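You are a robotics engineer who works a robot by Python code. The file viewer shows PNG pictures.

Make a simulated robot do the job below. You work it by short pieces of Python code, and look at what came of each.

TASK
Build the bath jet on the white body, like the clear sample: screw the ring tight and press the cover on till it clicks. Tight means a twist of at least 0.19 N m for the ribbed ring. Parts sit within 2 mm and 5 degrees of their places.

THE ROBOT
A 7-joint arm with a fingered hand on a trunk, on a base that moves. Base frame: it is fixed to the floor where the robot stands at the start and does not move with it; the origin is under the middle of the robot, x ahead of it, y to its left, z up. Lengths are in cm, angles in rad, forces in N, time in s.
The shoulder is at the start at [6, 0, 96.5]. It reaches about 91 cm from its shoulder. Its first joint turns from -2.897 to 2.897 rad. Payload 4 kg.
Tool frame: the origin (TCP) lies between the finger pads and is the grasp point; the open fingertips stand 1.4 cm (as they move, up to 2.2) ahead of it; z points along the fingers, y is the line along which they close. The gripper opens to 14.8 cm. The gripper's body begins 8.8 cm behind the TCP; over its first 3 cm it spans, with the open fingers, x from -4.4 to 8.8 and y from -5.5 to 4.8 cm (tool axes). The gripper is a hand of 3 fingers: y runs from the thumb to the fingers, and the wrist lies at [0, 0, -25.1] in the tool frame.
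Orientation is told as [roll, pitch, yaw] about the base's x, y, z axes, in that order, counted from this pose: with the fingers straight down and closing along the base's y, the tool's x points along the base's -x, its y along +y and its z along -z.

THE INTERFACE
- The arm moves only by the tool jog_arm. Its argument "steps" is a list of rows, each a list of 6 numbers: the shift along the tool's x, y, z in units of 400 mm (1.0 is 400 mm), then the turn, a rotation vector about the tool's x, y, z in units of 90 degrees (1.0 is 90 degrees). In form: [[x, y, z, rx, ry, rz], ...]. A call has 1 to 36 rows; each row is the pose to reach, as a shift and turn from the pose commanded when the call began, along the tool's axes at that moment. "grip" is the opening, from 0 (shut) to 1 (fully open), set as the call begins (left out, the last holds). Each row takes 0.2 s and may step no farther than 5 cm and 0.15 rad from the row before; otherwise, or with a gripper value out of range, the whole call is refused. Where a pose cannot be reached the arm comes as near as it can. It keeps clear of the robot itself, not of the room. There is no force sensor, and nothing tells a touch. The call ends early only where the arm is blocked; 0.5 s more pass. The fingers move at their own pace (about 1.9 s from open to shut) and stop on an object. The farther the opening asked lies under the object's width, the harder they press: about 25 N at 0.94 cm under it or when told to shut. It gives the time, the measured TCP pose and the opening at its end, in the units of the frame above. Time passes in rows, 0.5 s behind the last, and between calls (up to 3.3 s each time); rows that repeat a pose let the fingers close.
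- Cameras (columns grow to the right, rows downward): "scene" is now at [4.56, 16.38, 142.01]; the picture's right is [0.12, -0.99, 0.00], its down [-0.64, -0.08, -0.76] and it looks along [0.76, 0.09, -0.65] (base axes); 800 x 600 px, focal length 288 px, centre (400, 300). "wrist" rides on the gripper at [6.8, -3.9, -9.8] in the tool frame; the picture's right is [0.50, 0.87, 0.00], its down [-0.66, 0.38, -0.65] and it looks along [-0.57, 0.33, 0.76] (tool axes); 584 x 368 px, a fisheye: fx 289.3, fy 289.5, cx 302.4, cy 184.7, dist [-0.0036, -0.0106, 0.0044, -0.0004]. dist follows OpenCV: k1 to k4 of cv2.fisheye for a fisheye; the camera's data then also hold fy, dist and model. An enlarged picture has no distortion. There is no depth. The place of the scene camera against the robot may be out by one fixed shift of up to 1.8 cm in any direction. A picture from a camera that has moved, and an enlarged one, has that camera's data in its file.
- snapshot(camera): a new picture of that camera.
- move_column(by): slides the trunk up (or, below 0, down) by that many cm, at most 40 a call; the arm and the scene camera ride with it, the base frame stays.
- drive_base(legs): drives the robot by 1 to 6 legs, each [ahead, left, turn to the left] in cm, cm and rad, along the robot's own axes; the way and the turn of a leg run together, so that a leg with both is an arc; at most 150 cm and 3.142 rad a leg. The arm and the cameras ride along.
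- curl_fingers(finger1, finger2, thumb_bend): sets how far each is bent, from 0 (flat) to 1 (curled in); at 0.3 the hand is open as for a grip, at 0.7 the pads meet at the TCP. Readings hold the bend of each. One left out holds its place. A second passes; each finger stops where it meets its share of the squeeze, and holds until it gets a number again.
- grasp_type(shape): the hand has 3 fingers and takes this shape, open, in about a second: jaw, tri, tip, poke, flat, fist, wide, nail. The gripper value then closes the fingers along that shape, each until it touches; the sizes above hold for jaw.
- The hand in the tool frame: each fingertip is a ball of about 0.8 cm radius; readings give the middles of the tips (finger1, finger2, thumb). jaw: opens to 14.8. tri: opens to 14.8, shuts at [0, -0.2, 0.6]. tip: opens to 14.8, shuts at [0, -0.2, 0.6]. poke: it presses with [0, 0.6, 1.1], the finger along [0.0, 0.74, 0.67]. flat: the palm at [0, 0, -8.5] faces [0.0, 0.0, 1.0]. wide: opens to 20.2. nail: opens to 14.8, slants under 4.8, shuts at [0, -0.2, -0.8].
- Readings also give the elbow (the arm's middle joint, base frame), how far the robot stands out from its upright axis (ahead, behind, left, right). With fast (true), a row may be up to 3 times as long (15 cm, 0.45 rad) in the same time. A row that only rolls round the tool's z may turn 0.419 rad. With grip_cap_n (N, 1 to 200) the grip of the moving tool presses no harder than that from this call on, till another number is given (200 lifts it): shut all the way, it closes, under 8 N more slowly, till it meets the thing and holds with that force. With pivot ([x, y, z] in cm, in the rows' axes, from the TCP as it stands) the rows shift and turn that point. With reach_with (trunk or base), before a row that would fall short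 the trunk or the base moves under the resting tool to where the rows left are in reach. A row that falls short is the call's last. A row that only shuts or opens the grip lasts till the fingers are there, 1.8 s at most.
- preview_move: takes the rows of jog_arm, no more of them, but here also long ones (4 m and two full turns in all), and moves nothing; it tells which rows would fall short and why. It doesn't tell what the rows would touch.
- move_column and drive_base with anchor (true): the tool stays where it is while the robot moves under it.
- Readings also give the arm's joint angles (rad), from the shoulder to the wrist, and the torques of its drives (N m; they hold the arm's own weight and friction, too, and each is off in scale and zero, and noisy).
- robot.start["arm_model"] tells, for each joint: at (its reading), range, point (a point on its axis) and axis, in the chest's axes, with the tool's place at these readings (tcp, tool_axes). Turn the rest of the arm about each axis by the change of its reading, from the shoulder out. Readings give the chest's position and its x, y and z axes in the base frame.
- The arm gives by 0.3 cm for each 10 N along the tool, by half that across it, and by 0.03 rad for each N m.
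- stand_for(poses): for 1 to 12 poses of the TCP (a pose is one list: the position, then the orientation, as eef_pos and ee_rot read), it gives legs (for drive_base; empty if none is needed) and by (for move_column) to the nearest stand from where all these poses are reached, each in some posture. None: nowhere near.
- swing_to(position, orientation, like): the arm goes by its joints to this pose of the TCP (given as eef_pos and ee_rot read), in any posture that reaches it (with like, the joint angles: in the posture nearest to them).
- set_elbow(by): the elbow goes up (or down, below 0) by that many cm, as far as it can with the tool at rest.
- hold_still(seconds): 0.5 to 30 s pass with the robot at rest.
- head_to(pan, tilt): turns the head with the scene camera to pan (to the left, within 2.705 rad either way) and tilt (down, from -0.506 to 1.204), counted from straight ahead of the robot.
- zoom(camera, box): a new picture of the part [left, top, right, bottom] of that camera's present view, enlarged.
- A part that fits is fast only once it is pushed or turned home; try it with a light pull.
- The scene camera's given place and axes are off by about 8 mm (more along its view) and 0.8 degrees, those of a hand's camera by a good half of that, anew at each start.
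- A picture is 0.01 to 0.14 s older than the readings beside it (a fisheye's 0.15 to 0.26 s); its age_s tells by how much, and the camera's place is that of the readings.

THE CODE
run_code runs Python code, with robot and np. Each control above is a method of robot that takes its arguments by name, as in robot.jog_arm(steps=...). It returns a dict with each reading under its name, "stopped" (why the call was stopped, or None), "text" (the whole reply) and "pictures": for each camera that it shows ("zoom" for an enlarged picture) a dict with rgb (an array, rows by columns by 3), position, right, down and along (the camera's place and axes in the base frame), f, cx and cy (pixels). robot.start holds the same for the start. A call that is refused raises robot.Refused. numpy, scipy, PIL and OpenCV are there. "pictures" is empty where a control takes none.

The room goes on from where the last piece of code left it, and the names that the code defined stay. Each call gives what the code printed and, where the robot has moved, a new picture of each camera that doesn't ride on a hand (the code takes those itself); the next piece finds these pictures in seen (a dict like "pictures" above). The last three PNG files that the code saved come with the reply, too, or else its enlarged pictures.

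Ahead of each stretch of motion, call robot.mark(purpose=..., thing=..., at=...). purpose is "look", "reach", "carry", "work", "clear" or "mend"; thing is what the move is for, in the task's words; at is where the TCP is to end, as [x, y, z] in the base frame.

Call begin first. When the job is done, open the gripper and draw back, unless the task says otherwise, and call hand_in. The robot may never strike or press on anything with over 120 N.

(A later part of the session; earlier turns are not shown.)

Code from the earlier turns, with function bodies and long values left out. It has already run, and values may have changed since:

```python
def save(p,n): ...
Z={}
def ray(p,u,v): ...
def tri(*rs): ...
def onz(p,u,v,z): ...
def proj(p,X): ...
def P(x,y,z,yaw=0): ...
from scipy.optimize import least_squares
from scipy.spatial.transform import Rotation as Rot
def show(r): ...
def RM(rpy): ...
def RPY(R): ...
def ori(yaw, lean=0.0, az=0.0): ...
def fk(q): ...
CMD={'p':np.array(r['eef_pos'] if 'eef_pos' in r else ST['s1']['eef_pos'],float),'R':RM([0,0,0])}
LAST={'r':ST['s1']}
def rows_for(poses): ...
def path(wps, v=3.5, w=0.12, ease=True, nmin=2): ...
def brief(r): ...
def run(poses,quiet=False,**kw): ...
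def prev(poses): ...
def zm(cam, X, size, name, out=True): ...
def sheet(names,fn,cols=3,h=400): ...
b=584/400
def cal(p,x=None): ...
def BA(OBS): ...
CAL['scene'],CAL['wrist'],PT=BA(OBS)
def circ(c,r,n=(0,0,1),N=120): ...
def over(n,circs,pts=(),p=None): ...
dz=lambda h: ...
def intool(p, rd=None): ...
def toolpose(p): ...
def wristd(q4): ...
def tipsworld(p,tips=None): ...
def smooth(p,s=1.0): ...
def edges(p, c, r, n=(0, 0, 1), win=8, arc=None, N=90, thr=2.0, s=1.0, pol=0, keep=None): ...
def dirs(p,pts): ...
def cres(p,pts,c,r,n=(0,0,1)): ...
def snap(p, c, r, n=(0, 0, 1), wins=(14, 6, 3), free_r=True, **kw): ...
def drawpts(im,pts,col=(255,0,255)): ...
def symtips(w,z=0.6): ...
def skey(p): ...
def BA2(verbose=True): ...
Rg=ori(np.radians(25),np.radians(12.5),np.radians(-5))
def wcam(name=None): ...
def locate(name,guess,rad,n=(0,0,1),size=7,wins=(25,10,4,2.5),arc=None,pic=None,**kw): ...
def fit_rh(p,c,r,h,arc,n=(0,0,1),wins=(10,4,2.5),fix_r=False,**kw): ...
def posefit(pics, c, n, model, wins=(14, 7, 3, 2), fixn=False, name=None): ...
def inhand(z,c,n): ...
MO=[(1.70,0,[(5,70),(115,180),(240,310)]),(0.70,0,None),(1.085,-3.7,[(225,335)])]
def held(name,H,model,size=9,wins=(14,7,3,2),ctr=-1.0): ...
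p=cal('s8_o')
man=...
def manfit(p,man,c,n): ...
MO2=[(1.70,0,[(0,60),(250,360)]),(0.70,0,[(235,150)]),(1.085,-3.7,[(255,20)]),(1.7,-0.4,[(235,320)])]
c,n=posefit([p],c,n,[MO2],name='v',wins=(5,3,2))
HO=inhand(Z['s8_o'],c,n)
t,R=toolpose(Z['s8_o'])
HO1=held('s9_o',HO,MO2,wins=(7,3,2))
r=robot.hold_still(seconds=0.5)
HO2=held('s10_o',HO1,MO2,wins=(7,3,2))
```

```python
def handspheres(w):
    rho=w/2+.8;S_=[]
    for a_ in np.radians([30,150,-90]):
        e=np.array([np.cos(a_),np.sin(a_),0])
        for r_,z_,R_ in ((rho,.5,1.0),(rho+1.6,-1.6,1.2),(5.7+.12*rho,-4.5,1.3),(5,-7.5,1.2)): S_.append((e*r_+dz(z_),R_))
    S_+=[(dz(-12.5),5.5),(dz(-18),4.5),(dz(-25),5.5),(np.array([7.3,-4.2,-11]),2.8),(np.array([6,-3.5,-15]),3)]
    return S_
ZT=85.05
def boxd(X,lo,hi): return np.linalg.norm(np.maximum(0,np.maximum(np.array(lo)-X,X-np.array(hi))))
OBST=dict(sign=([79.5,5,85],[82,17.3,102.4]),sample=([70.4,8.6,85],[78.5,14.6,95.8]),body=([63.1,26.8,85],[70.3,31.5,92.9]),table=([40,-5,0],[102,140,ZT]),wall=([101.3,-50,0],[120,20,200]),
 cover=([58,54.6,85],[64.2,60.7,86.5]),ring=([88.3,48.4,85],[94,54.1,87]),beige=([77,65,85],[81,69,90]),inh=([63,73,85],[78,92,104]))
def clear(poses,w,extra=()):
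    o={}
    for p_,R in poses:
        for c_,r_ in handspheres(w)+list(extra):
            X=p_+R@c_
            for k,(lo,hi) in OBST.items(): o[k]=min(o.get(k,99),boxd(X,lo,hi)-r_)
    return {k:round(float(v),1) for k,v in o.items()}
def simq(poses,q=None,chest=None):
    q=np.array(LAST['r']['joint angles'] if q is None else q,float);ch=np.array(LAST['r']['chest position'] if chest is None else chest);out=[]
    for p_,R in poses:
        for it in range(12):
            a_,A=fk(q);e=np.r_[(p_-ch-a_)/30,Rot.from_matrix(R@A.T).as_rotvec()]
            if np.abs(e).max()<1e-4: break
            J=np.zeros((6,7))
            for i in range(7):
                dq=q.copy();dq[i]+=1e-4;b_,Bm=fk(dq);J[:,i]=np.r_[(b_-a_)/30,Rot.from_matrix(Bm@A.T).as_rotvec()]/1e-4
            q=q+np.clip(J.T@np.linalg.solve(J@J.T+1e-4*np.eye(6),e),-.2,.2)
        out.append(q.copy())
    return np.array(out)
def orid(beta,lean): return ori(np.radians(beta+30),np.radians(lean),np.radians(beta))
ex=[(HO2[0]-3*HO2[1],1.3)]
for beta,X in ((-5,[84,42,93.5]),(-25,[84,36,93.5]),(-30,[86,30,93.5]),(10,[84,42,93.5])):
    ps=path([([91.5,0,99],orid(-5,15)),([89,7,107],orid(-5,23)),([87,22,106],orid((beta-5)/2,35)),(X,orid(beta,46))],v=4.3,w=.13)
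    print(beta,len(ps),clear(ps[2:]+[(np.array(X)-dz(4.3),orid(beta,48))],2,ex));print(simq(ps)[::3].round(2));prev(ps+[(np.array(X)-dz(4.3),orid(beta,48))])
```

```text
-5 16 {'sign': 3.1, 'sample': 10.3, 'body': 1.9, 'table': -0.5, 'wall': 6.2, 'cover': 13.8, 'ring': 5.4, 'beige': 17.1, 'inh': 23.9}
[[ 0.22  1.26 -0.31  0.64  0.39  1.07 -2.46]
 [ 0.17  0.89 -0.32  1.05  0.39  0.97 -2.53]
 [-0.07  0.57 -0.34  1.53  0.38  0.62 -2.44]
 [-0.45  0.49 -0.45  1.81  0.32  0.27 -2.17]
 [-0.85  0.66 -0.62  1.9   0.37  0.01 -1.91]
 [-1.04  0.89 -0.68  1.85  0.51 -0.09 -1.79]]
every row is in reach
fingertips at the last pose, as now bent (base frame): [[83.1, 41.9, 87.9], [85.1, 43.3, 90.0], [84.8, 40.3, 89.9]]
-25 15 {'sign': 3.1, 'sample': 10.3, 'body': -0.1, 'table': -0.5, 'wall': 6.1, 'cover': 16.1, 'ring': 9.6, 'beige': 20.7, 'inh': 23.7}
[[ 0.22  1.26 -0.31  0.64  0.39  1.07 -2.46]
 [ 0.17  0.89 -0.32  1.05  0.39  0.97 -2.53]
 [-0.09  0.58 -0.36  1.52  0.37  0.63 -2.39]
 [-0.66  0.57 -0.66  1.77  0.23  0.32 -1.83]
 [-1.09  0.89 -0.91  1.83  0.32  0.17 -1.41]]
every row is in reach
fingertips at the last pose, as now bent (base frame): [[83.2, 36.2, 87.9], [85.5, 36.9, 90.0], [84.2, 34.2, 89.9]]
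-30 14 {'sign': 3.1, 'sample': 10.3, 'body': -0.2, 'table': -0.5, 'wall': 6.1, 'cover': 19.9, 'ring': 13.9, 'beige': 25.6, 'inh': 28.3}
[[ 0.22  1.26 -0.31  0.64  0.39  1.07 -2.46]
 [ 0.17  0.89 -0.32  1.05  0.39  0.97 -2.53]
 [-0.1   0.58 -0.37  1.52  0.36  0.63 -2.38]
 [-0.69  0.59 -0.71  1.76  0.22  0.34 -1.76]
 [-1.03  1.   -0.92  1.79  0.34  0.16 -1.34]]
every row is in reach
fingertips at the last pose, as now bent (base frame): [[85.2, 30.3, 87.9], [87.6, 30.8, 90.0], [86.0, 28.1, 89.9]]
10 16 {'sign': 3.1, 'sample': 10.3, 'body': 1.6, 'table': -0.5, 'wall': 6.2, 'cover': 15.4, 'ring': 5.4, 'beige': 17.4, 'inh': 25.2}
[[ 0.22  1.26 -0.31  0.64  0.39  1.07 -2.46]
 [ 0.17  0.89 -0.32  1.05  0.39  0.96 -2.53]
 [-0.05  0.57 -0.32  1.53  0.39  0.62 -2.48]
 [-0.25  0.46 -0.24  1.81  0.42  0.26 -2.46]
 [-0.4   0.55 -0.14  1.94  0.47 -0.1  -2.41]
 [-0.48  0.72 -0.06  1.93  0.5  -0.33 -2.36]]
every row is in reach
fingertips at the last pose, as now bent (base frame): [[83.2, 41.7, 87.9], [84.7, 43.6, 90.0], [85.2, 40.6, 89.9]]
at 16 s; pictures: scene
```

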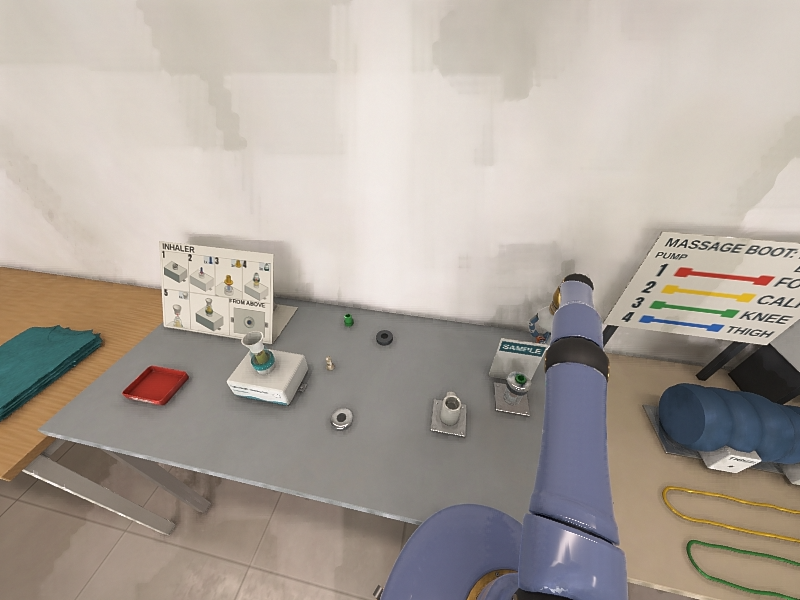

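```python
robot.mark(purpose='mend',thing='orange nozzle',at=[84,43,89.1])
X=[84,43.2,91.5]
ps=path([([91.5,0,99],orid(-5,15)),([89,7,107],orid(-5,23)),([87,23,105.5],orid(-2,35)),([84.7,39,97.5],orid(0,44)),(X,orid(0,46))],v=4.4,w=.13)
print(len(ps),clear(ps[2:]+[(np.array(X)-dz(2.5),orid(0,48))],2))
r=run(ps)
HO3=held('s11_o',HO2,MO2,wins=(14,7,3,2));save(Z['v'],'a.png')
```

```text
17 {'sign': 3.1, 'sample': 10.2, 'body': 2.4, 'table': 1.3, 'wall': 6.1, 'cover': 13.4, 'ring': 4.5, 'beige': 16.0, 'inh': 23.8}
t 19.8 stop None pos [84.03, 43.03, 91.74] rot [-0.477, -0.672, 0.689] w 0.01 
 q [-0.883, 0.857, -0.471, 1.855, 0.62, -0.213, -2.056] tau [0.4, -17.0, -2.96, -3.85, -0.02, -0.88, -0.02] 
 tips [[0.69, 0.37, 0.58], [-0.56, 0.48, 0.73], [-0.06, -0.64, 0.64]] chest [20.73, 20.83, 114.92]
 cmd [84.  43.2 91.5] [-0.478 -0.673  0.693] err [ 0.03 -0.17  0.24]
fit [84.434 42.231 91.74 ] axis [-0.0344  0.1521  0.9878] tilt deg 8.97 med 0.72
in tool [ 0.149 -0.758  0.315] [-0.6704 -0.2109 -0.7114]
at 20 s; pictures: scene, a.png
```

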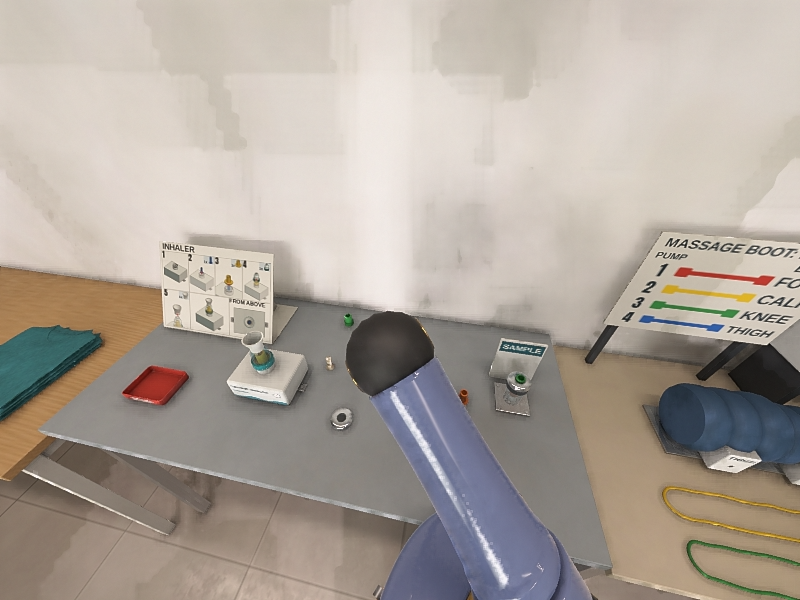

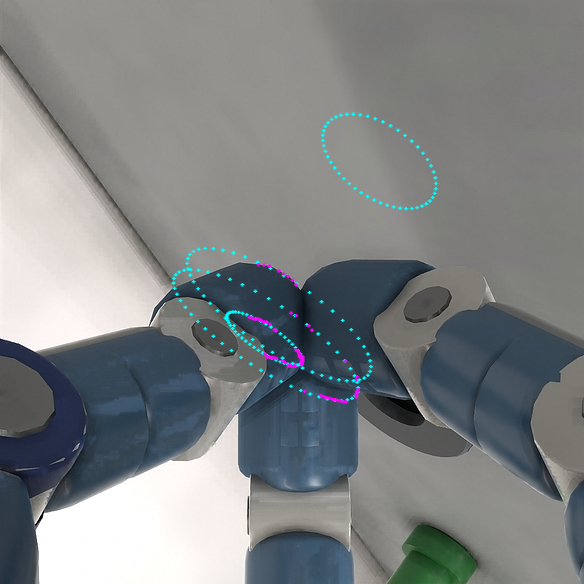

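```python
z=robot.zoom(camera='scene',box=[430,365,510,425])['pictures']['zoom'];z['cam']='scene';Z['d1']=z;save(z,'a.png')
save(wcam('d1w'),'wr.png')
print(onz(cal(seen['scene']|{'cam':'scene'}),463,397,ZT+1.4))
z=robot.zoom(camera='scene',box=[470,325,570,425])['pictures']['zoom'];save(z,'b.png')
```

```text
[71.52582772 25.30200729 86.45      ]
at 20 s; pictures: a.png, wr.png, b.png
```

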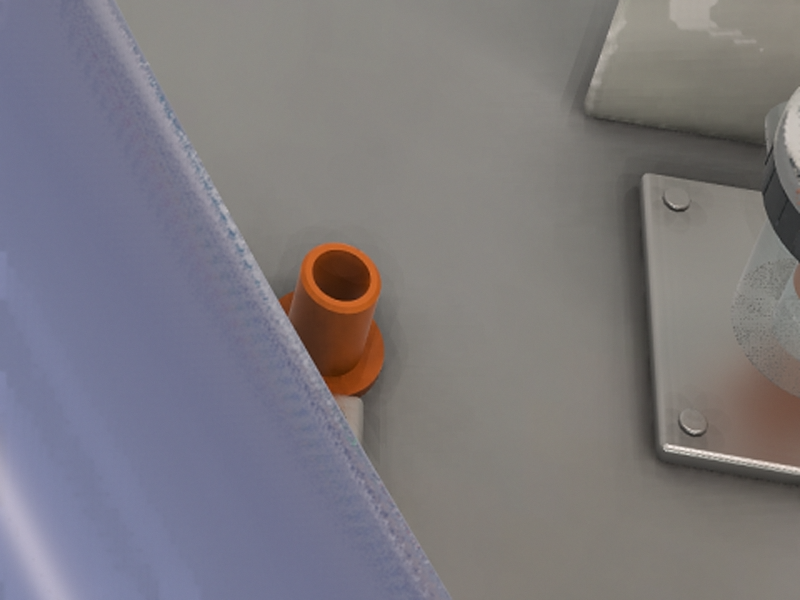

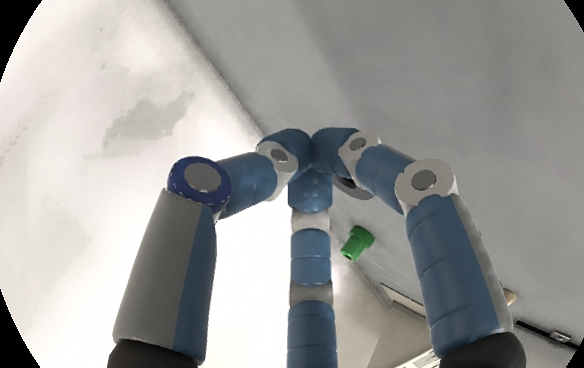

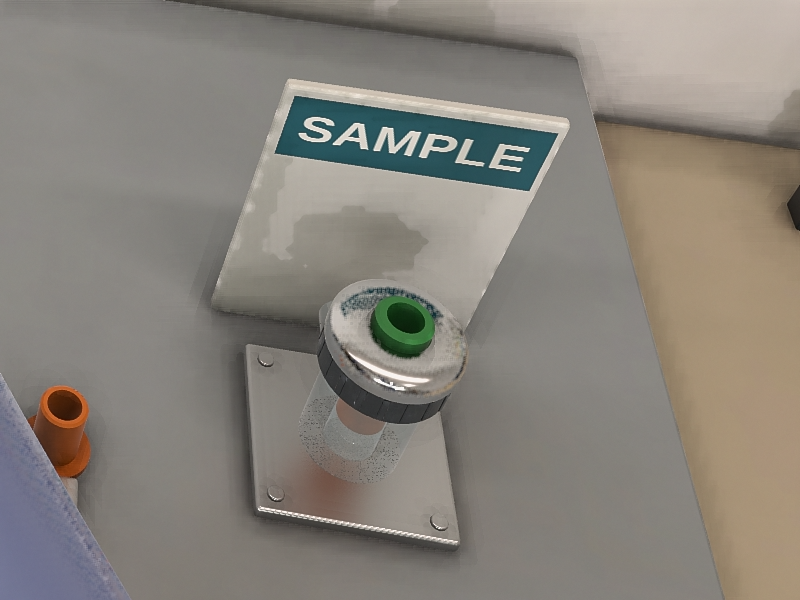

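```python
p=cal('d1');g=onz(p,341,276,ZT+3.7);c,rr,pts,e=snap(p,g,0.8,wins=(6,3,2));print(c,rr,e,len(pts))
OU=c.copy()
def orih(beta,lean,high='thumb'):
    # lean toward azimuth beta with that finger on the high side
    return ori(np.radians(beta+(90 if high=='thumb' else -150)),np.radians(lean),np.radians(beta))
OBST['body']=([63.1,26.8,85],[67.8,31.5,92.9]);OBST['port']=([67,27.2,85],[70.5,30.5,91.5])
Ra=ori(np.radians(42))
psa=path([([81,39,98],orid(6,28)),([73,27,99],ori(np.radians(42),0.05,0)),(OU+dz(5),Ra)],v=4,w=.13)
print(len(psa),clear(psa,4.4));qa=simq(psa);print(qa[-1].round(2));prev(psa)
print('grasp',clear([(OU+dz(-.35),Ra)],4.2))
sv=dict(CMD)
CMD.update(p=OU+dz(-.35),R=Ra)
for beta,X in ((-80,[76,42]),(-70,[76,42])):
    CMD.update(p=OU+dz(-.35),R=Ra)
    pb=path([(OU+np.array([2,0,6]),Ra),([77,36,98],orih(beta,30)),(X+[88.2],orih(beta,64))],v=4,w=.13)
    qb=simq(pb,qa[-1]);print('b',beta,len(pb),clear(pb[3:],2.2),qb[-1].round(2))
    CMD.update(p=pb[-1][0],R=pb[-1][1])
    pc=path([(X+[96],orih(beta,45)),(X+[97],ori(np.radians(beta+60))),(X+[93],orih(beta+180,50,'f1')),(X+[87.3],orih(beta+180,52,'f1'))],v=4,w=.13)
    qc=simq(pc,qb[-1]);print('c',len(pc),clear(pc,3.8),qc[-1].round(2))
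CMD.update(sv)
```

```text
[71.50198914 25.32352728 88.76153079] 0.7972834756487049 0.0988018253992691 90
10 {'sign': 4.0, 'sample': 5.4, 'body': 1.3, 'table': 4.1, 'wall': 21.7, 'cover': 16.4, 'ring': 6.6, 'beige': 17.5, 'inh': 24.1, 'port': 1.6}
[-0.46  0.62 -0.46  1.87  0.39  0.74 -2.52]
every row is in reach
fingertips at the last pose, as now bent (base frame): [[70.8, 25.2, 93.4], [71.7, 26.0, 93.3], [72.0, 24.8, 93.4]]
grasp {'sign': 4.0, 'sample': 2.0, 'body': 1.2, 'table': 1.9, 'wall': 24.5, 'cover': 24.8, 'ring': 22.3, 'beige': 32.9, 'inh': 40.6, 'port': 0.9}
b -80 17 {'sign': 3.0, 'sample': 6.7, 'body': 4.2, 'table': 1.1, 'wall': 21.9, 'cover': 6.8, 'ring': 6.9, 'beige': 4.9, 'inh': 3.4, 'port': 3.4} [-1.03  1.62 -0.92  0.68  0.02  1.61 -1.07]
c 23 {'sign': -0.2, 'sample': 5.1, 'body': 3.1, 'table': -0.1, 'wall': 16.5, 'cover': 7.9, 'ring': 7.0, 'beige': 6.9, 'inh': 3.8, 'port': 2.7} [-0.25  1.12 -0.33  1.46  1.31  1.3  -1.5 ]
b -70 15 {'sign': 3.3, 'sample': 7.3, 'body': 4.5, 'table': 1.1, 'wall': 21.8, 'cover': 5.4, 'ring': 8.0, 'beige': 7.3, 'inh': 4.4, 'port': 3.6} [-1.2   1.55 -0.95  1.    0.    1.32 -1.13]
c 23 {'sign': 0.7, 'sample': 6.5, 'body': 3.3, 'table': -0.1, 'wall': 13.4, 'cover': 6.7, 'ring': 8.1, 'beige': 8.6, 'inh': 4.8, 'port': 3.8} [-0.24  1.19 -0.33  1.27  1.19  1.41 -1.48]
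at 20 s; pictures: scene
```

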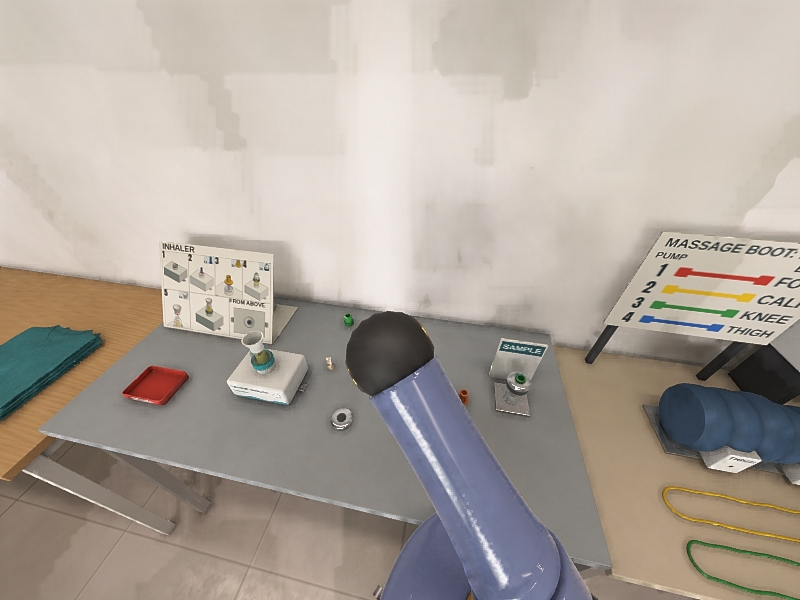

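```python
robot.mark(purpose='mend',thing='orange nozzle',at=[71.5,25.3,88.4])
psa=path([([81,39,99],orid(6,28)),([73.5,27.5,100],ori(np.radians(42),0.05,0)),(OU+dz(5),Ra)],v=4,w=.13)
print(clear(psa,4.4))
r=run(psa,grip=0.28)
save(wcam('s12w'),'wr.png')
c,ct=locate('s12_o',OU,0.80,size=8,wins=(20,8,3,2));save(Z['s12_o_im'],'a.png')
cb,_=locate('s12_b',PT['body'],1.75,size=7);save(Z['s12_b_im'],'b.png')
```

```text
{'sign': 4.0, 'sample': 5.4, 'body': 1.3, 'table': 4.4, 'wall': 21.6, 'cover': 16.4, 'ring': 6.8, 'beige': 17.6, 'inh': 24.1, 'port': 1.6}
t 22.3 stop None pos [70.99, 25.22, 94.07] rot [-0.001, -0.003, 0.729] w 4.18 
 q [-0.469, 0.607, -0.471, 1.883, 0.396, 0.74, -2.527] tau [-0.35, -14.7, -2.08, -4.55, -0.02, 0.01, 0.04] 
 tips [[2.47, 1.39, 0.59], [-2.34, 1.42, 0.6], [-0.04, -2.87, 0.58]] chest [20.74, 20.83, 114.88]
 cmd [71.5  25.32 93.76] [0.    0.    0.733] err [-0.51 -0.1   0.31]
s12_o world [71.378 25.399 88.829] tool [-0.235 -0.176  5.138] n 90 rms 0.06 toolpos [71.08 25.37 93.97]
s12_b world [65.475 28.562 93.307] tool [2.045 6.112 0.647] n 33 rms 0.68 toolpos [71.08 25.37 93.97]
at 22 s; pictures: scene, wr.png, a.png, b.png
```

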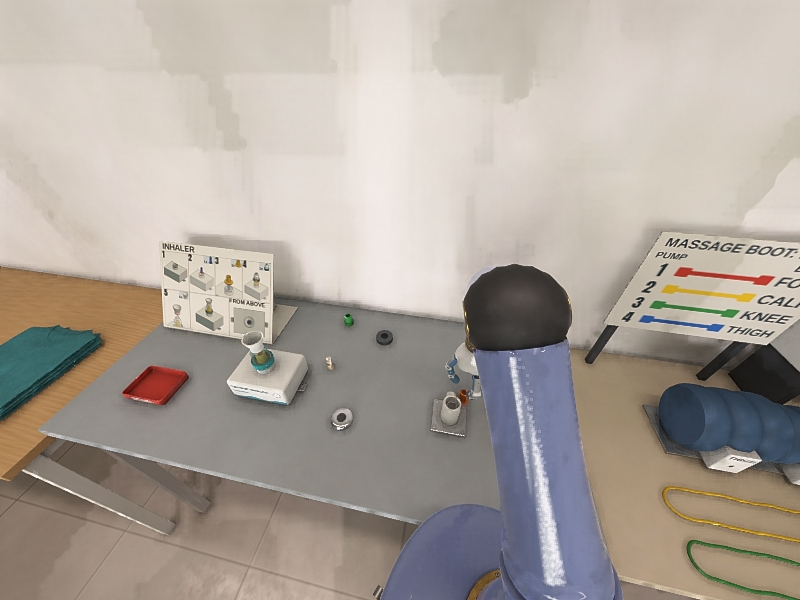

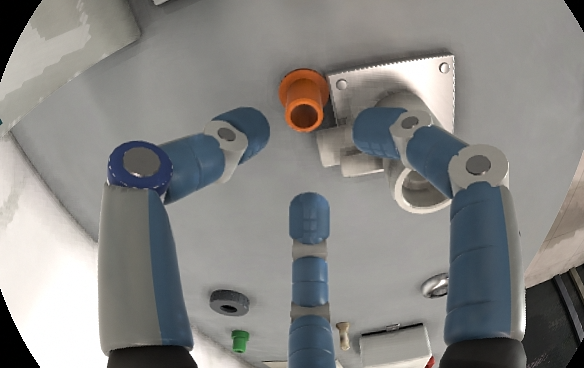

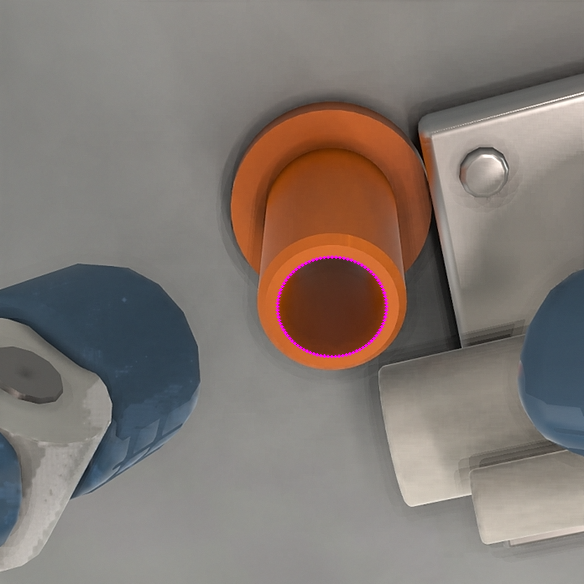

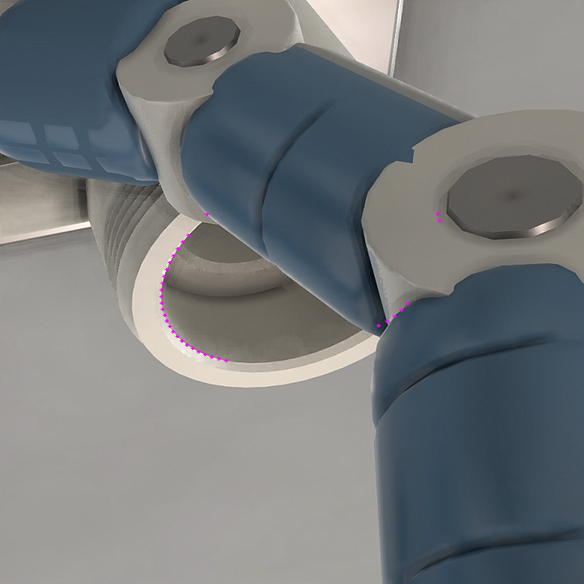

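```python
p=cal('s12_o')
for zz in (87,87.5,88,88.5,89): print(zz,[onz(p,u,v,zz).round(2).tolist() for u,v in ((380,367),(408,505))])
for zz in (90,90.5,91): print('small',zz,[onz(p,u,v,zz).round(2).tolist() for u,v in ((472,470),(482,543))])
print('big', tri(ray(cal('w3'),167,212),ray(cal('s1_w_body'),96*b,208*b)), 'small',tri(ray(cal('w3'),197,247),ray(cal('s1_w_body'),124*b,238*b),ray(cal('s3_w_body'),91*b,210*b)))
save(Z['s1_w_body'],'a.png')
print(snap(p,c,1.0,wins=(4,2))[:2]);fit_rh(p,c,1.7,-3.3,[(160,380)],fix_r=True)
```

```text
87 [[71.22, 27.62, 87.0], [71.55, 30.64, 87.0]]
87.5 [[71.16, 27.33, 87.5], [71.47, 30.26, 87.5]]
88 [[71.09, 27.04, 88.0], [71.4, 29.88, 88.0]]
88.5 [[71.03, 26.75, 88.5], [71.32, 29.5, 88.5]]
89 [[70.96, 26.46, 89.0], [71.25, 29.12, 89.0]]
small 90 [[70.0, 28.02, 90.0], [70.18, 29.46, 90.0]]
small 90.5 [[69.97, 27.65, 90.5], [70.14, 29.04, 90.5]]
small 91 [[69.94, 27.28, 91.0], [70.1, 28.62, 91.0]]
big (array([70.64, 27.94, 88.15]), [0.13, 0.13]) small (array([70.17, 28.84, 89.95]), [0.08, 0.13, 0.11])
(array([71.39185541, 25.4183958 , 88.84102577]), np.float64(1.0043069769619861))
r 1.7 h -3.414 rms 0.15 94
at 22 s; pictures: a.png
```

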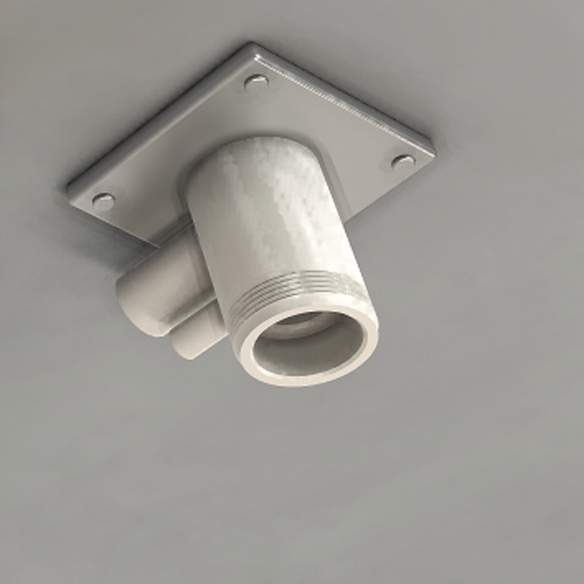

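```python
MU=[(0.8,0,None),(1.7,-3.3,[(160,380)])]
c,n=posefit([p],c,(0,0,1),[MU],fixn=True,wins=(4,2))
def true_pose(z):
    t,R=toolpose(z);return t,R
def goto_rel(z,T):
    # commanded position that should bring the tool to T, both as seen in picture z
    return CMD['p']+(np.array(T)-toolpose(z)[0])
Ra=ori(np.radians(33))
Ta=c+dz(-0.9+0.58)
P1=goto_rel(Z['s12_o'],Ta)
r=run(path([(P1+dz(2.5),Ra),(P1,Ra)],v=1.6,w=.1))
z=zm('wrist',c-dz(1),9,'s13_o',out=False);c,n=posefit([cal(z)],c,(0,0,1),[[(0.8,0,None),(1.7,-3.3,[(230,310)])]],fixn=True,name='v');HU=inhand(z,c,n);save(Z['v'],'a.png');save(wcam(),'wr.png')
```

```text
fit [71.37  25.374 88.876] axis [0. 0. 1.] tilt deg 0.0 med 0.25
t 23.9 stop None pos [71.75, 25.23, 88.56] rot [0.002, 0.001, 0.581] w 4.18 
 q [-0.445, 0.744, -0.449, 1.859, 0.503, 0.653, -2.457] tau [0.32, -15.88, -2.53, -3.98, 0.08, -0.05, -0.02] 
 tips [[2.47, 1.39, 0.59], [-2.34, 1.42, 0.6], [-0.04, -2.87, 0.58]] chest [20.74, 20.85, 114.88]
 cmd [71.8  25.32 88.35] [0.    0.    0.576] err [-0.05 -0.09  0.21]
fit [71.458 25.428 88.715] axis [0. 0. 1.] tilt deg 0.0 med 0.06
in tool [ 0.296  0.235 -0.205] [ 0.0007 -0.0011 -1.    ]
at 24 s; pictures: scene, a.png, wr.png
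```

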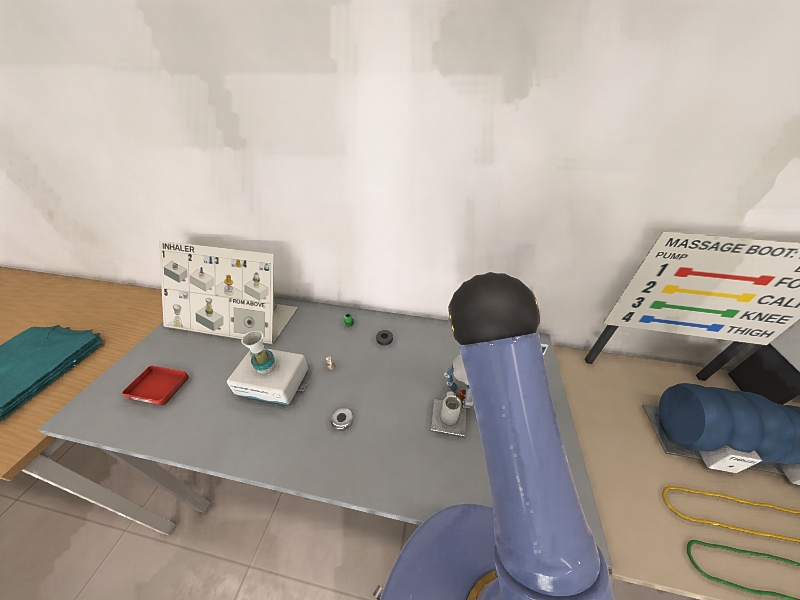

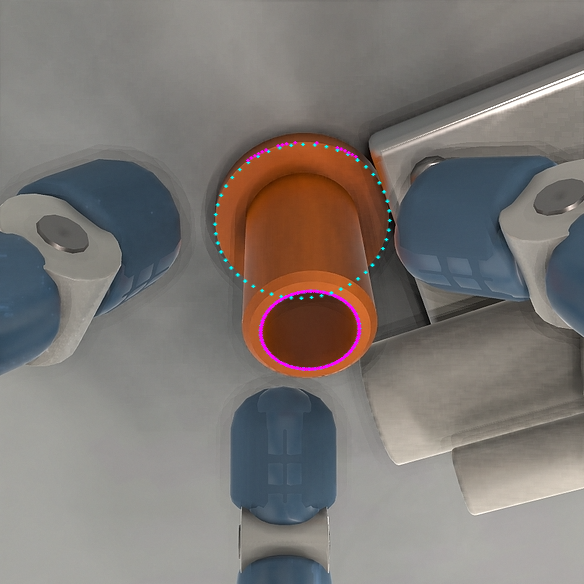

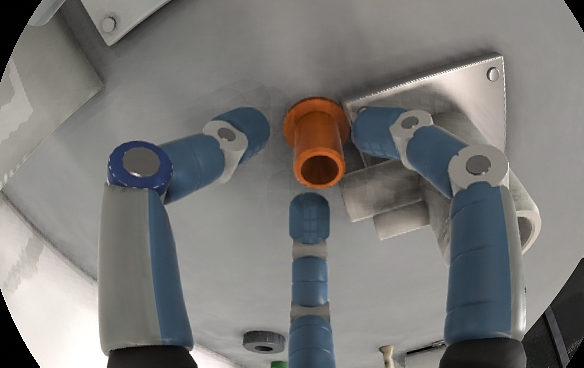

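```python
d=Ra@np.array([HU[0][0],HU[0][1],0.1])
q=(CMD['p']+d,Ra)
r=run([q],quiet=True)
r=run([q]*4,grip=0.0,grip_cap_n=6)
MU=[(0.8,0,None),(1.7,-3.7,[(230,310)])]
HU=held('s14_o',(np.array([0,0,-0.3]),HU[1]),MU);save(Z['v'],'a.png')
```

```text
t 26.4 stop None pos [71.4, 25.27, 88.52] rot [0.0, 0.001, 0.581] w 2.0 
 q [-0.447, 0.737, -0.445, 1.876, 0.504, 0.641, -2.457] tau [0.17, -15.37, -2.11, -4.12, 0.05, 0.04, -0.02] 
 tips [[1.24, 0.75, 0.56], [-1.47, 0.92, 0.49], [-0.02, -1.67, 0.49]] chest [20.74, 20.83, 114.88]
 cmd [71.42 25.36 88.25] [0.    0.    0.576] err [-0.02 -0.09  0.27]
fit [71.528 25.249 88.956] axis [0.0269 0.0021 0.9996] tilt deg 1.55 med 0.17
in tool [-0.084 -0.137 -0.515] [-0.0218 -0.0146 -0.9997]
at 26 s; pictures: scene, a.png
```

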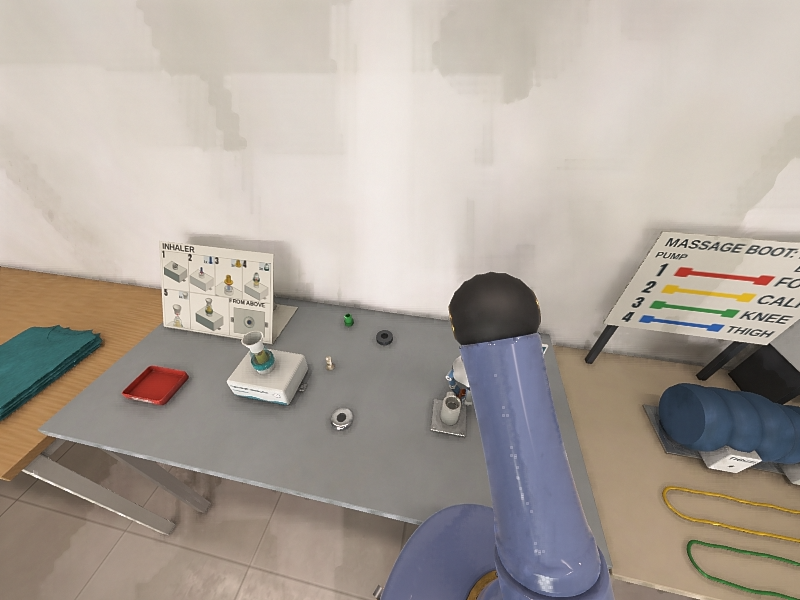

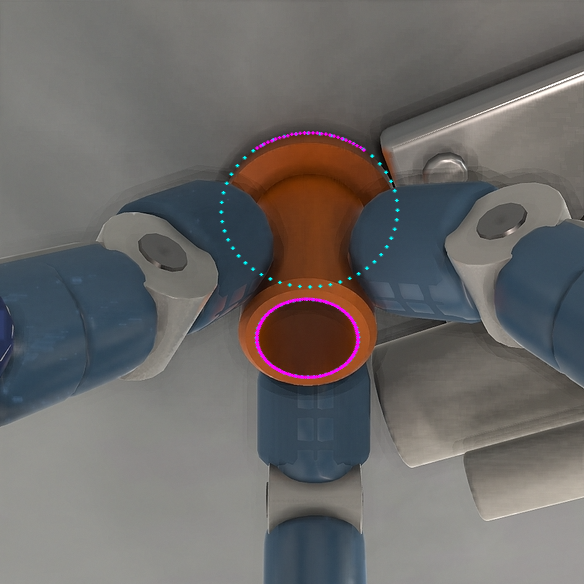

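```python
robot.mark(purpose='mend',thing='orange nozzle',at=[73,44,88.2])
r=run(path([(CMD['p']+np.array([0.3,-0.3,1.2]),Ra),(CMD['p']+np.array([1.2,-0.5,4]),Ra)],v=1.6))
HU=held('s15_o',HU,MU);save(Z['v'],'a.png')
```

```text
t 27.7 stop None pos [72.61, 24.73, 92.51] rot [0.0, -0.001, 0.581] w 2.0 
 q [-0.457, 0.675, -0.483, 1.827, 0.442, 0.745, -2.416] tau [0.23, -14.26, -2.25, -4.62, 0.03, 0.14, -0.01] 
 tips [[1.24, 0.75, 0.56], [-1.47, 0.92, 0.49], [-0.02, -1.67, 0.49]] chest [20.73, 20.82, 114.88]
 cmd [72.62 24.86 92.25] [0.    0.    0.576] err [-0.01 -0.13  0.26]
fit [72.596 24.33  93.655] axis [ 0.0062 -0.0445  0.999 ] tilt deg 2.58 med 0.32
in tool [ 0.292 -0.381 -1.166] [ 0.0195 -0.0431 -0.9989]
at 28 s; pictures: scene, a.png
```

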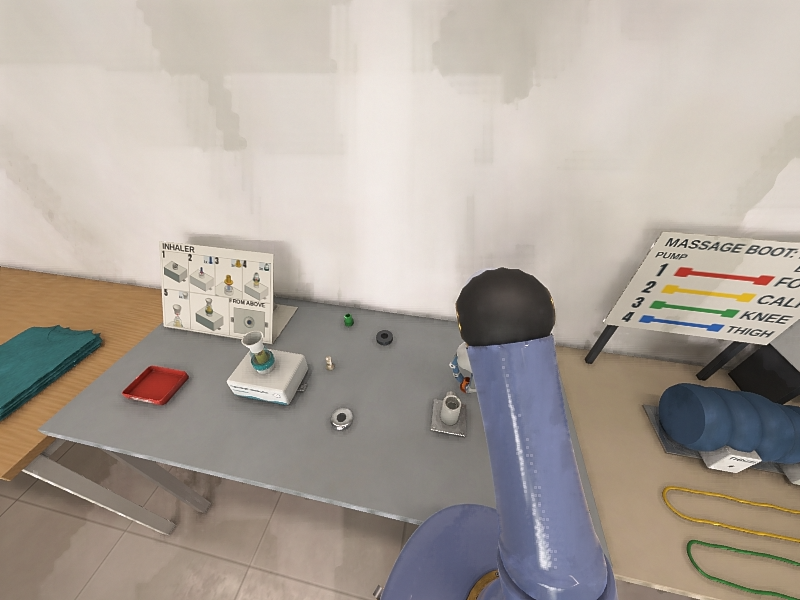

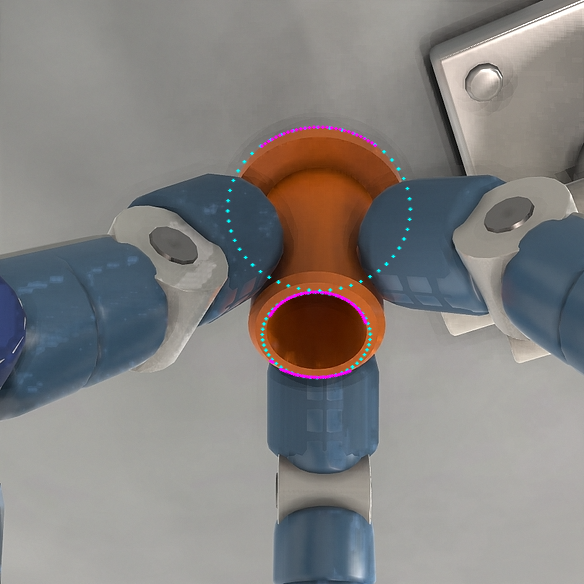

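```python
MU=[(0.8,0,None,1),(1.7,-3.7,[(230,310)])]
for nm in ('s14_o','s15_o'):
    z=Z[nm];t,R=toolpose(z);c,n=posefit([cal(z)],t+R@np.array([-.08,-.13,-.45]),R@np.array([-.02,-.01,-1]),[MU],wins=(5,3,2),name='v');HU=inhand(z,c,n)
save(Z['v'],'a.png')
```

```text
fit [71.528 25.249 88.956] axis [0.0271 0.0019 0.9996] tilt deg 1.56 med 0.17
in tool [-0.085 -0.137 -0.515] [-0.0218 -0.0148 -0.9997]
fit [72.783 24.746 92.997] axis [0.0294 0.0035 0.9996] tilt deg 1.7 med 0.14
in tool [-0.093 -0.134 -0.508] [-0.0262 -0.0156 -0.9995]
at 28 s; pictures: a.png
```

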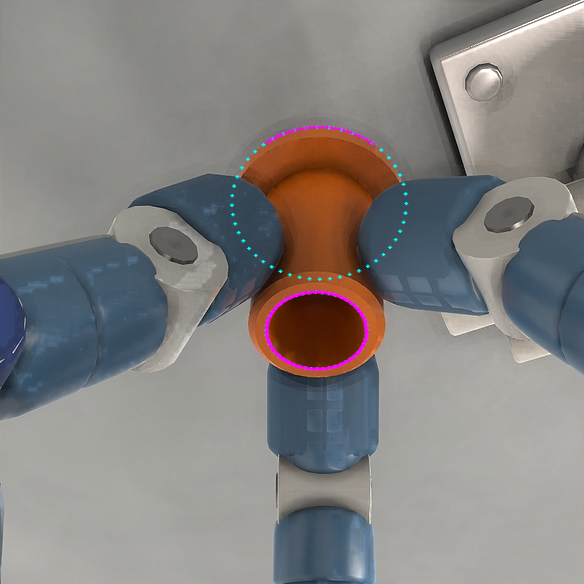

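```python
OBST['inh']=([64,73,85],[78,93,93]);OBST['fun']=([66,78,85],[74,87,105]);OBST['port']=([67,27.2,85],[71.4,30.5,91])
ZT=85.1
beta=-72;Rb=orih(beta,64);X=np.array([73,46.,ZT+2.86+0.8])
pb=path([([74.5,26,97.5],ori(np.radians(30),0.05,np.radians(beta))),([75,37,97],orih(beta,35)),(X+np.array([0,-1,3]),orih(beta,60)),(X,Rb)],v=3.8,w=.12)
ex=[(np.array([0,0,3.]),1.75)]
print(len(pb),clear(pb,2.2,ex));print(simq(pb)[-1].round(2));prev(pb)
r=run(pb)
HU=held('s16_o',HU,MU,wins=(6,3,2));save(Z['v'],'a.png');save(wcam(),'wr.png')
```

```text
13 {'sign': 2.7, 'sample': 4.7, 'body': 2.5, 'table': 0.6, 'wall': 22.3, 'cover': 3.5, 'ring': 10.8, 'beige': 6.5, 'inh': 3.3, 'port': 1.1, 'fun': 5.1}
[-1.22  1.56 -0.92  0.88  0.    1.48 -1.08]
every row is in reach
fingertips at the last pose, as now bent (base frame): [[71.8, 45.4, 88.2], [74.5, 46.4, 88.1], [73.4, 44.8, 90.4]]
t 31.4 stop None pos [73.21, 45.95, 88.86] rot [-1.117, -0.002, 0.317] w 2.07 
 q [-1.222, 1.55, -0.915, 0.892, -0.002, 1.477, -1.08] tau [0.22, -19.54, -6.11, -2.95, -0.74, 0.66, -0.05] 
 tips [[1.33, 0.77, 0.56], [-1.57, 0.85, 0.55], [-0.02, -1.67, 0.49]] chest [20.69, 20.84, 114.95]
 cmd [73.   46.   88.76] [-1.117  0.     0.314] err [ 0.21 -0.05  0.1 ]
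fit [72.943 46.386 89.081] axis [-0.2832  0.8623  0.4198] tilt deg 65.18 med 0.15
in tool [-0.072 -0.091 -0.493] [ 0.0018  0.0208 -0.9998]
at 31 s; pictures: scene, a.png, wr.png
```

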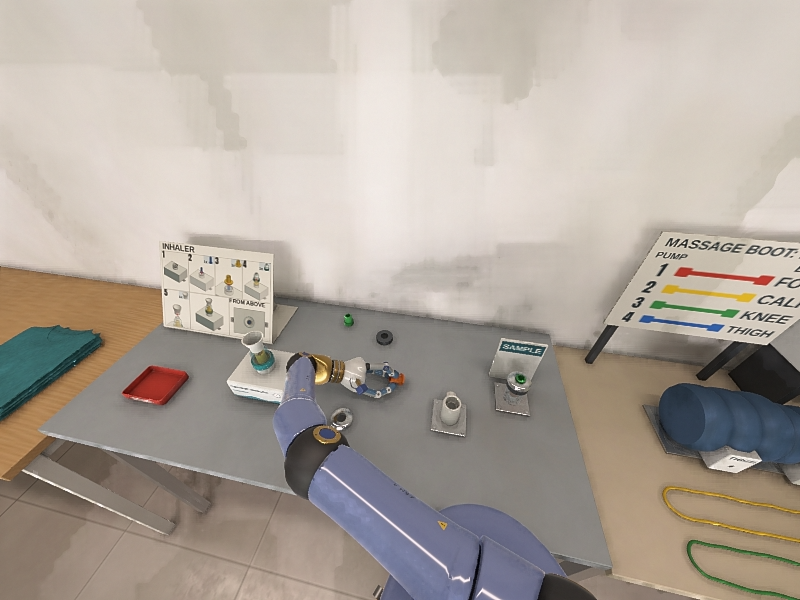

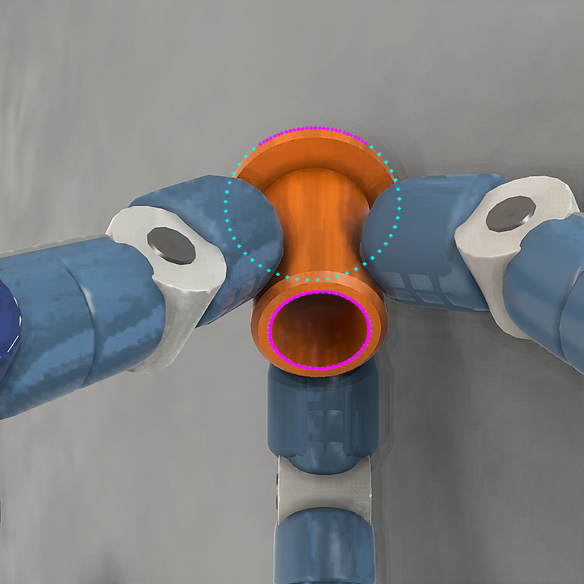

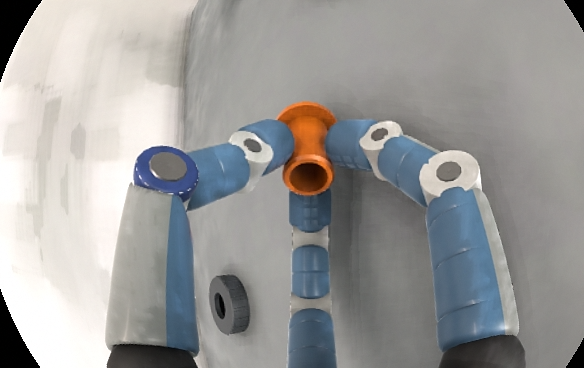

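```python
cr,_=locate('s16_r',PT['ring'],1.30,size=8,wins=(12,5,2.5))
zt_here=cr[2]-1.7;print(zt_here)
low=89.081-3.7*.4198-1.7*.9076;dd=low-np.clip(zt_here,85.0,85.2)
q=(CMD['p']-dz(dd),Rb)
r=run([(CMD['p']-dz(dd*.6),Rb),q],quiet=True)
r=run([q],grip=2.7/14.8,quiet=True)
r=run([q],grip=4.1/14.8)
save(wcam('s17w'),'wr.png');zm('scene',[73.5,44.5,86.5],12,'s17_s')
```

```text
s16_r world [91.188 51.225 86.742] tool [-18.917   1.564   1.483] n 90 rms 0.08 toolpos [73.   45.98 88.78]
85.04187382065093
t 34.3 stop None pos [72.98, 45.76, 87.95] rot [-1.117, -0.002, 0.317] w 4.13 
 q [-1.213, 1.569, -0.909, 0.873, 0.0, 1.478, -1.07] tau [0.12, -19.9, -5.78, -2.6, -0.72, 0.57, -0.04] 
 tips [[2.31, 1.37, 0.66], [-2.4, 1.39, 0.57], [0.03, -2.77, 0.6]] chest [20.68, 20.84, 114.95]
 cmd [73.   46.   87.82] [-1.117  0.     0.314] err [-0.02 -0.24  0.13]
at 34 s; pictures: scene, wr.png, s17_s.png
```

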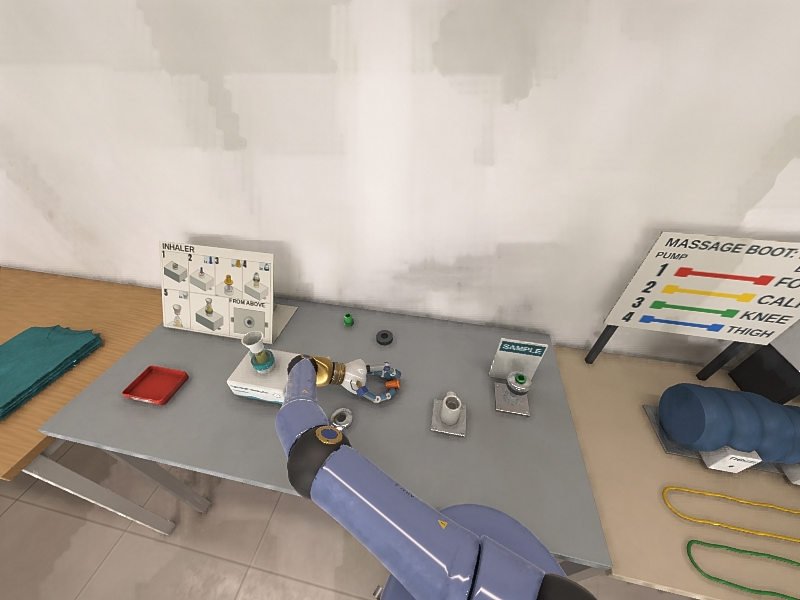

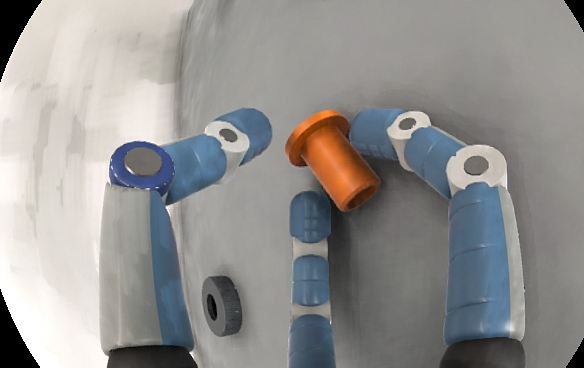

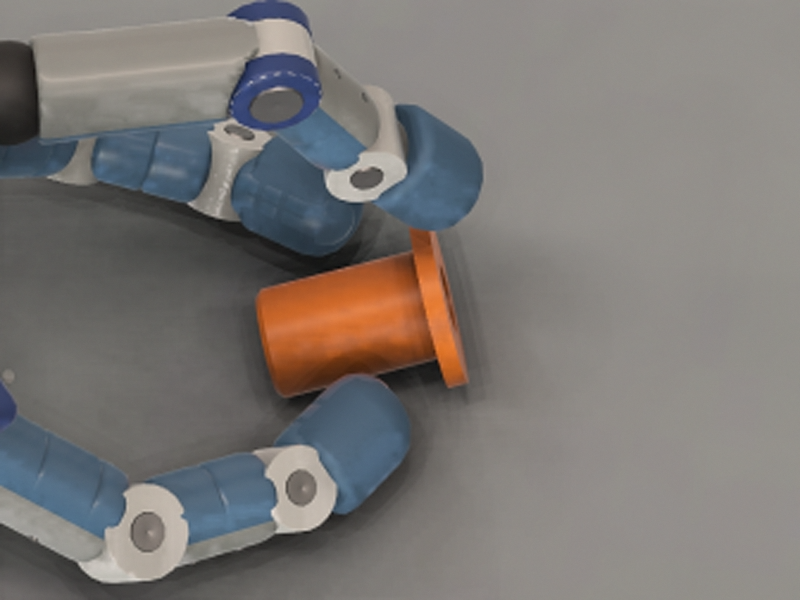

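```python
z=zm('wrist',[73.3,45,86.5],8,'s17_o',out=False)
n0=np.array([np.cos(np.radians(-76))*.984,np.sin(np.radians(-76))*.984,0.18])
c0=onz(cal('s17_s'),447,303,86.8);print(c0)
im=over(z,[(c0,1.7,n0),(c0-.4*n0,1.7,n0),(c0-3.7*n0,.8,n0)]);im2=over('s17_s',[(c0,1.7,n0),(c0-.4*n0,1.7,n0),(c0-3.7*n0,1.0,n0)]);sheet([im,im2],'a.png',cols=2,h=584)
```

```text
[73.28576505 43.86836873 86.8       ]
at 34 s; pictures: a.png
```

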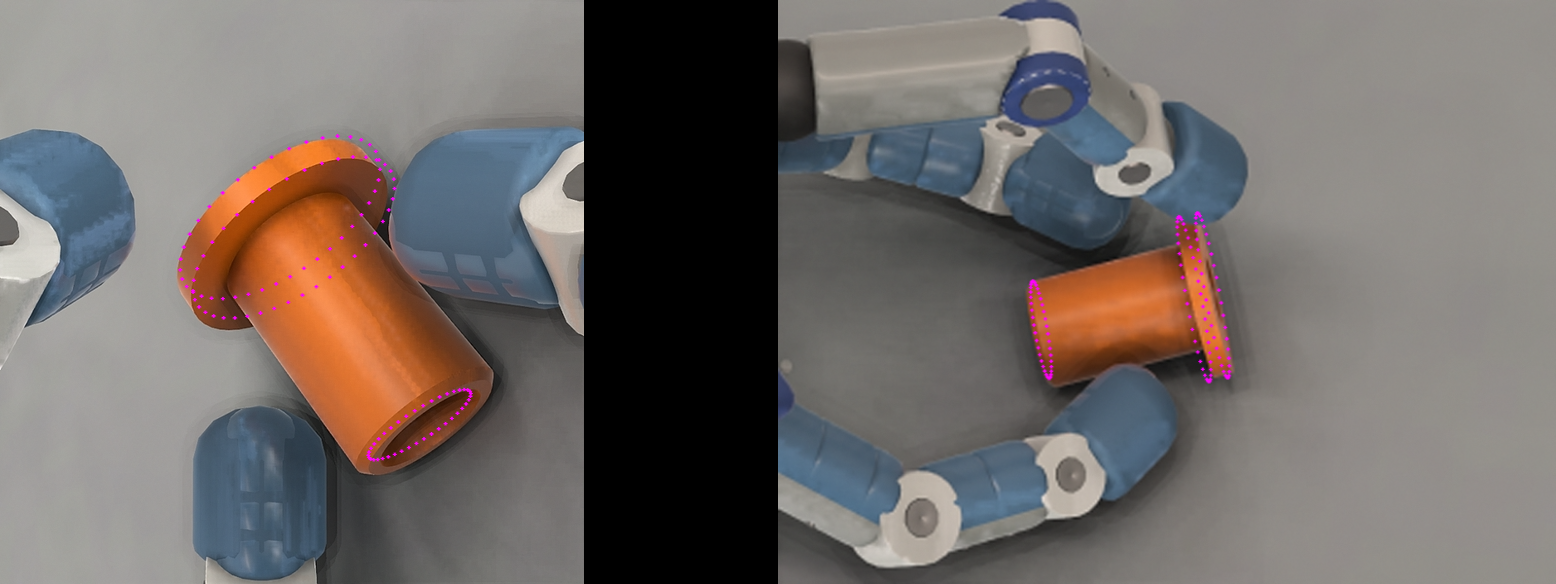

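```python
ML=[(1.7,0,[(170,300)]),(1.7,-.4,[(110,350)]),(0.8,-3.7,None,1)]
c,n=posefit([cal('s17_o')],c0,n0,[ML],wins=(12,6,3,2),name='v');save(Z['v'],'a.png')
print('az',np.degrees(np.arctan2(n[1],n[0])),'low',c[2]-.4*n[2]-1.7*np.sqrt(1-n[2]**2),c[2]-3.6*n[2]-1.1*np.sqrt(1-n[2]**2))
t,R=toolpose(Z['s17_o'])
for T in np.array(LAST['r']['fingertips'])@R.T+t: print('ball z',T[2].round(2),'h',((T-c)@n).round(2),'r',np.linalg.norm(np.cross(T-c,n)).round(2))
CL,NL=c,n
def scoop(c,n,L,w,hb=-1.6,zb=1.0,zt=None):
    # pose with the two low balls beside the shaft at hb, zb over the table
    az=np.degrees(np.arctan2(-n[1],-n[0]));R=orih(az,L,'f1');T=symtips(w);mid=(T[1]+T[2])/2
    M=c+hb*n;M[2]=(ZT if zt is None else zt)+zb
    return M-R@mid,R
Tc,Rc=scoop(CL,NL,52,3.9);print(Tc,clear([(Tc,Rc)],3.9))
az=np.degrees(np.arctan2(-NL[1],-NL[0]))
pc=path([(CMD['p']+dz(4.5),orih(beta,58)),([73,45.5,95],orih(beta,30)),([73,45,95],ori(np.radians(beta+60))),(Tc+dz(5),orih(az,35,'f1')),(Tc+dz(2.5),Rc)],v=3,w=.135)
print(len(pc),clear(pc[2:],3.9));print(simq(pc)[::3].round(2));prev(pc)
```

```text
fit [73.175 44.092 87.002] axis [ 0.2882 -0.9417  0.1737] tilt deg 80.0 med 0.31
az -72.98059222692318 low 85.25885520064999 85.29386077128221
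ball z 86.45 h -1.9 r 1.87
ball z 86.48 h -2.07 r 2.85
ball z 90.2 h 0.45 r 3.2
[72.60437449 45.95595737 87.55291167] {'sign': 4.4, 'sample': 8.9, 'body': 4.0, 'table': 0.1, 'wall': 18.5, 'cover': 9.6, 'ring': 9.7, 'beige': 16.8, 'inh': 24.0, 'port': 2.9, 'fun': 29.0}
22 {'sign': 4.8, 'sample': 10.3, 'body': 4.9, 'table': 2.6, 'wall': 18.5, 'cover': 7.2, 'ring': 10.2, 'beige': 9.9, 'inh': 10.4, 'port': 4.4, 'fun': 7.1}
[[-1.22  1.54 -0.91  0.9   0.    1.47 -1.08]
 [-1.24  1.27 -0.88  1.16  0.07  1.3  -1.22]
 [-1.15  1.   -0.79  1.39  0.22  1.07 -1.37]
 [-1.04  0.88 -0.73  1.5   0.42  0.98 -1.33]
 [-0.88  0.82 -0.65  1.55  0.64  0.99 -1.28]
 [-0.7   0.84 -0.55  1.55  0.88  1.09 -1.24]
 [-0.51  0.89 -0.43  1.59  1.12  1.15 -1.33]
 [-0.33  1.04 -0.3   1.52  1.25  1.3  -1.5 ]]
every row is in reach
fingertips at the last pose, as now bent (base frame): [[72.0, 48.0, 92.2], [75.1, 46.3, 88.9], [70.4, 44.8, 88.9]]
at 34 s; pictures: scene, a.png
```

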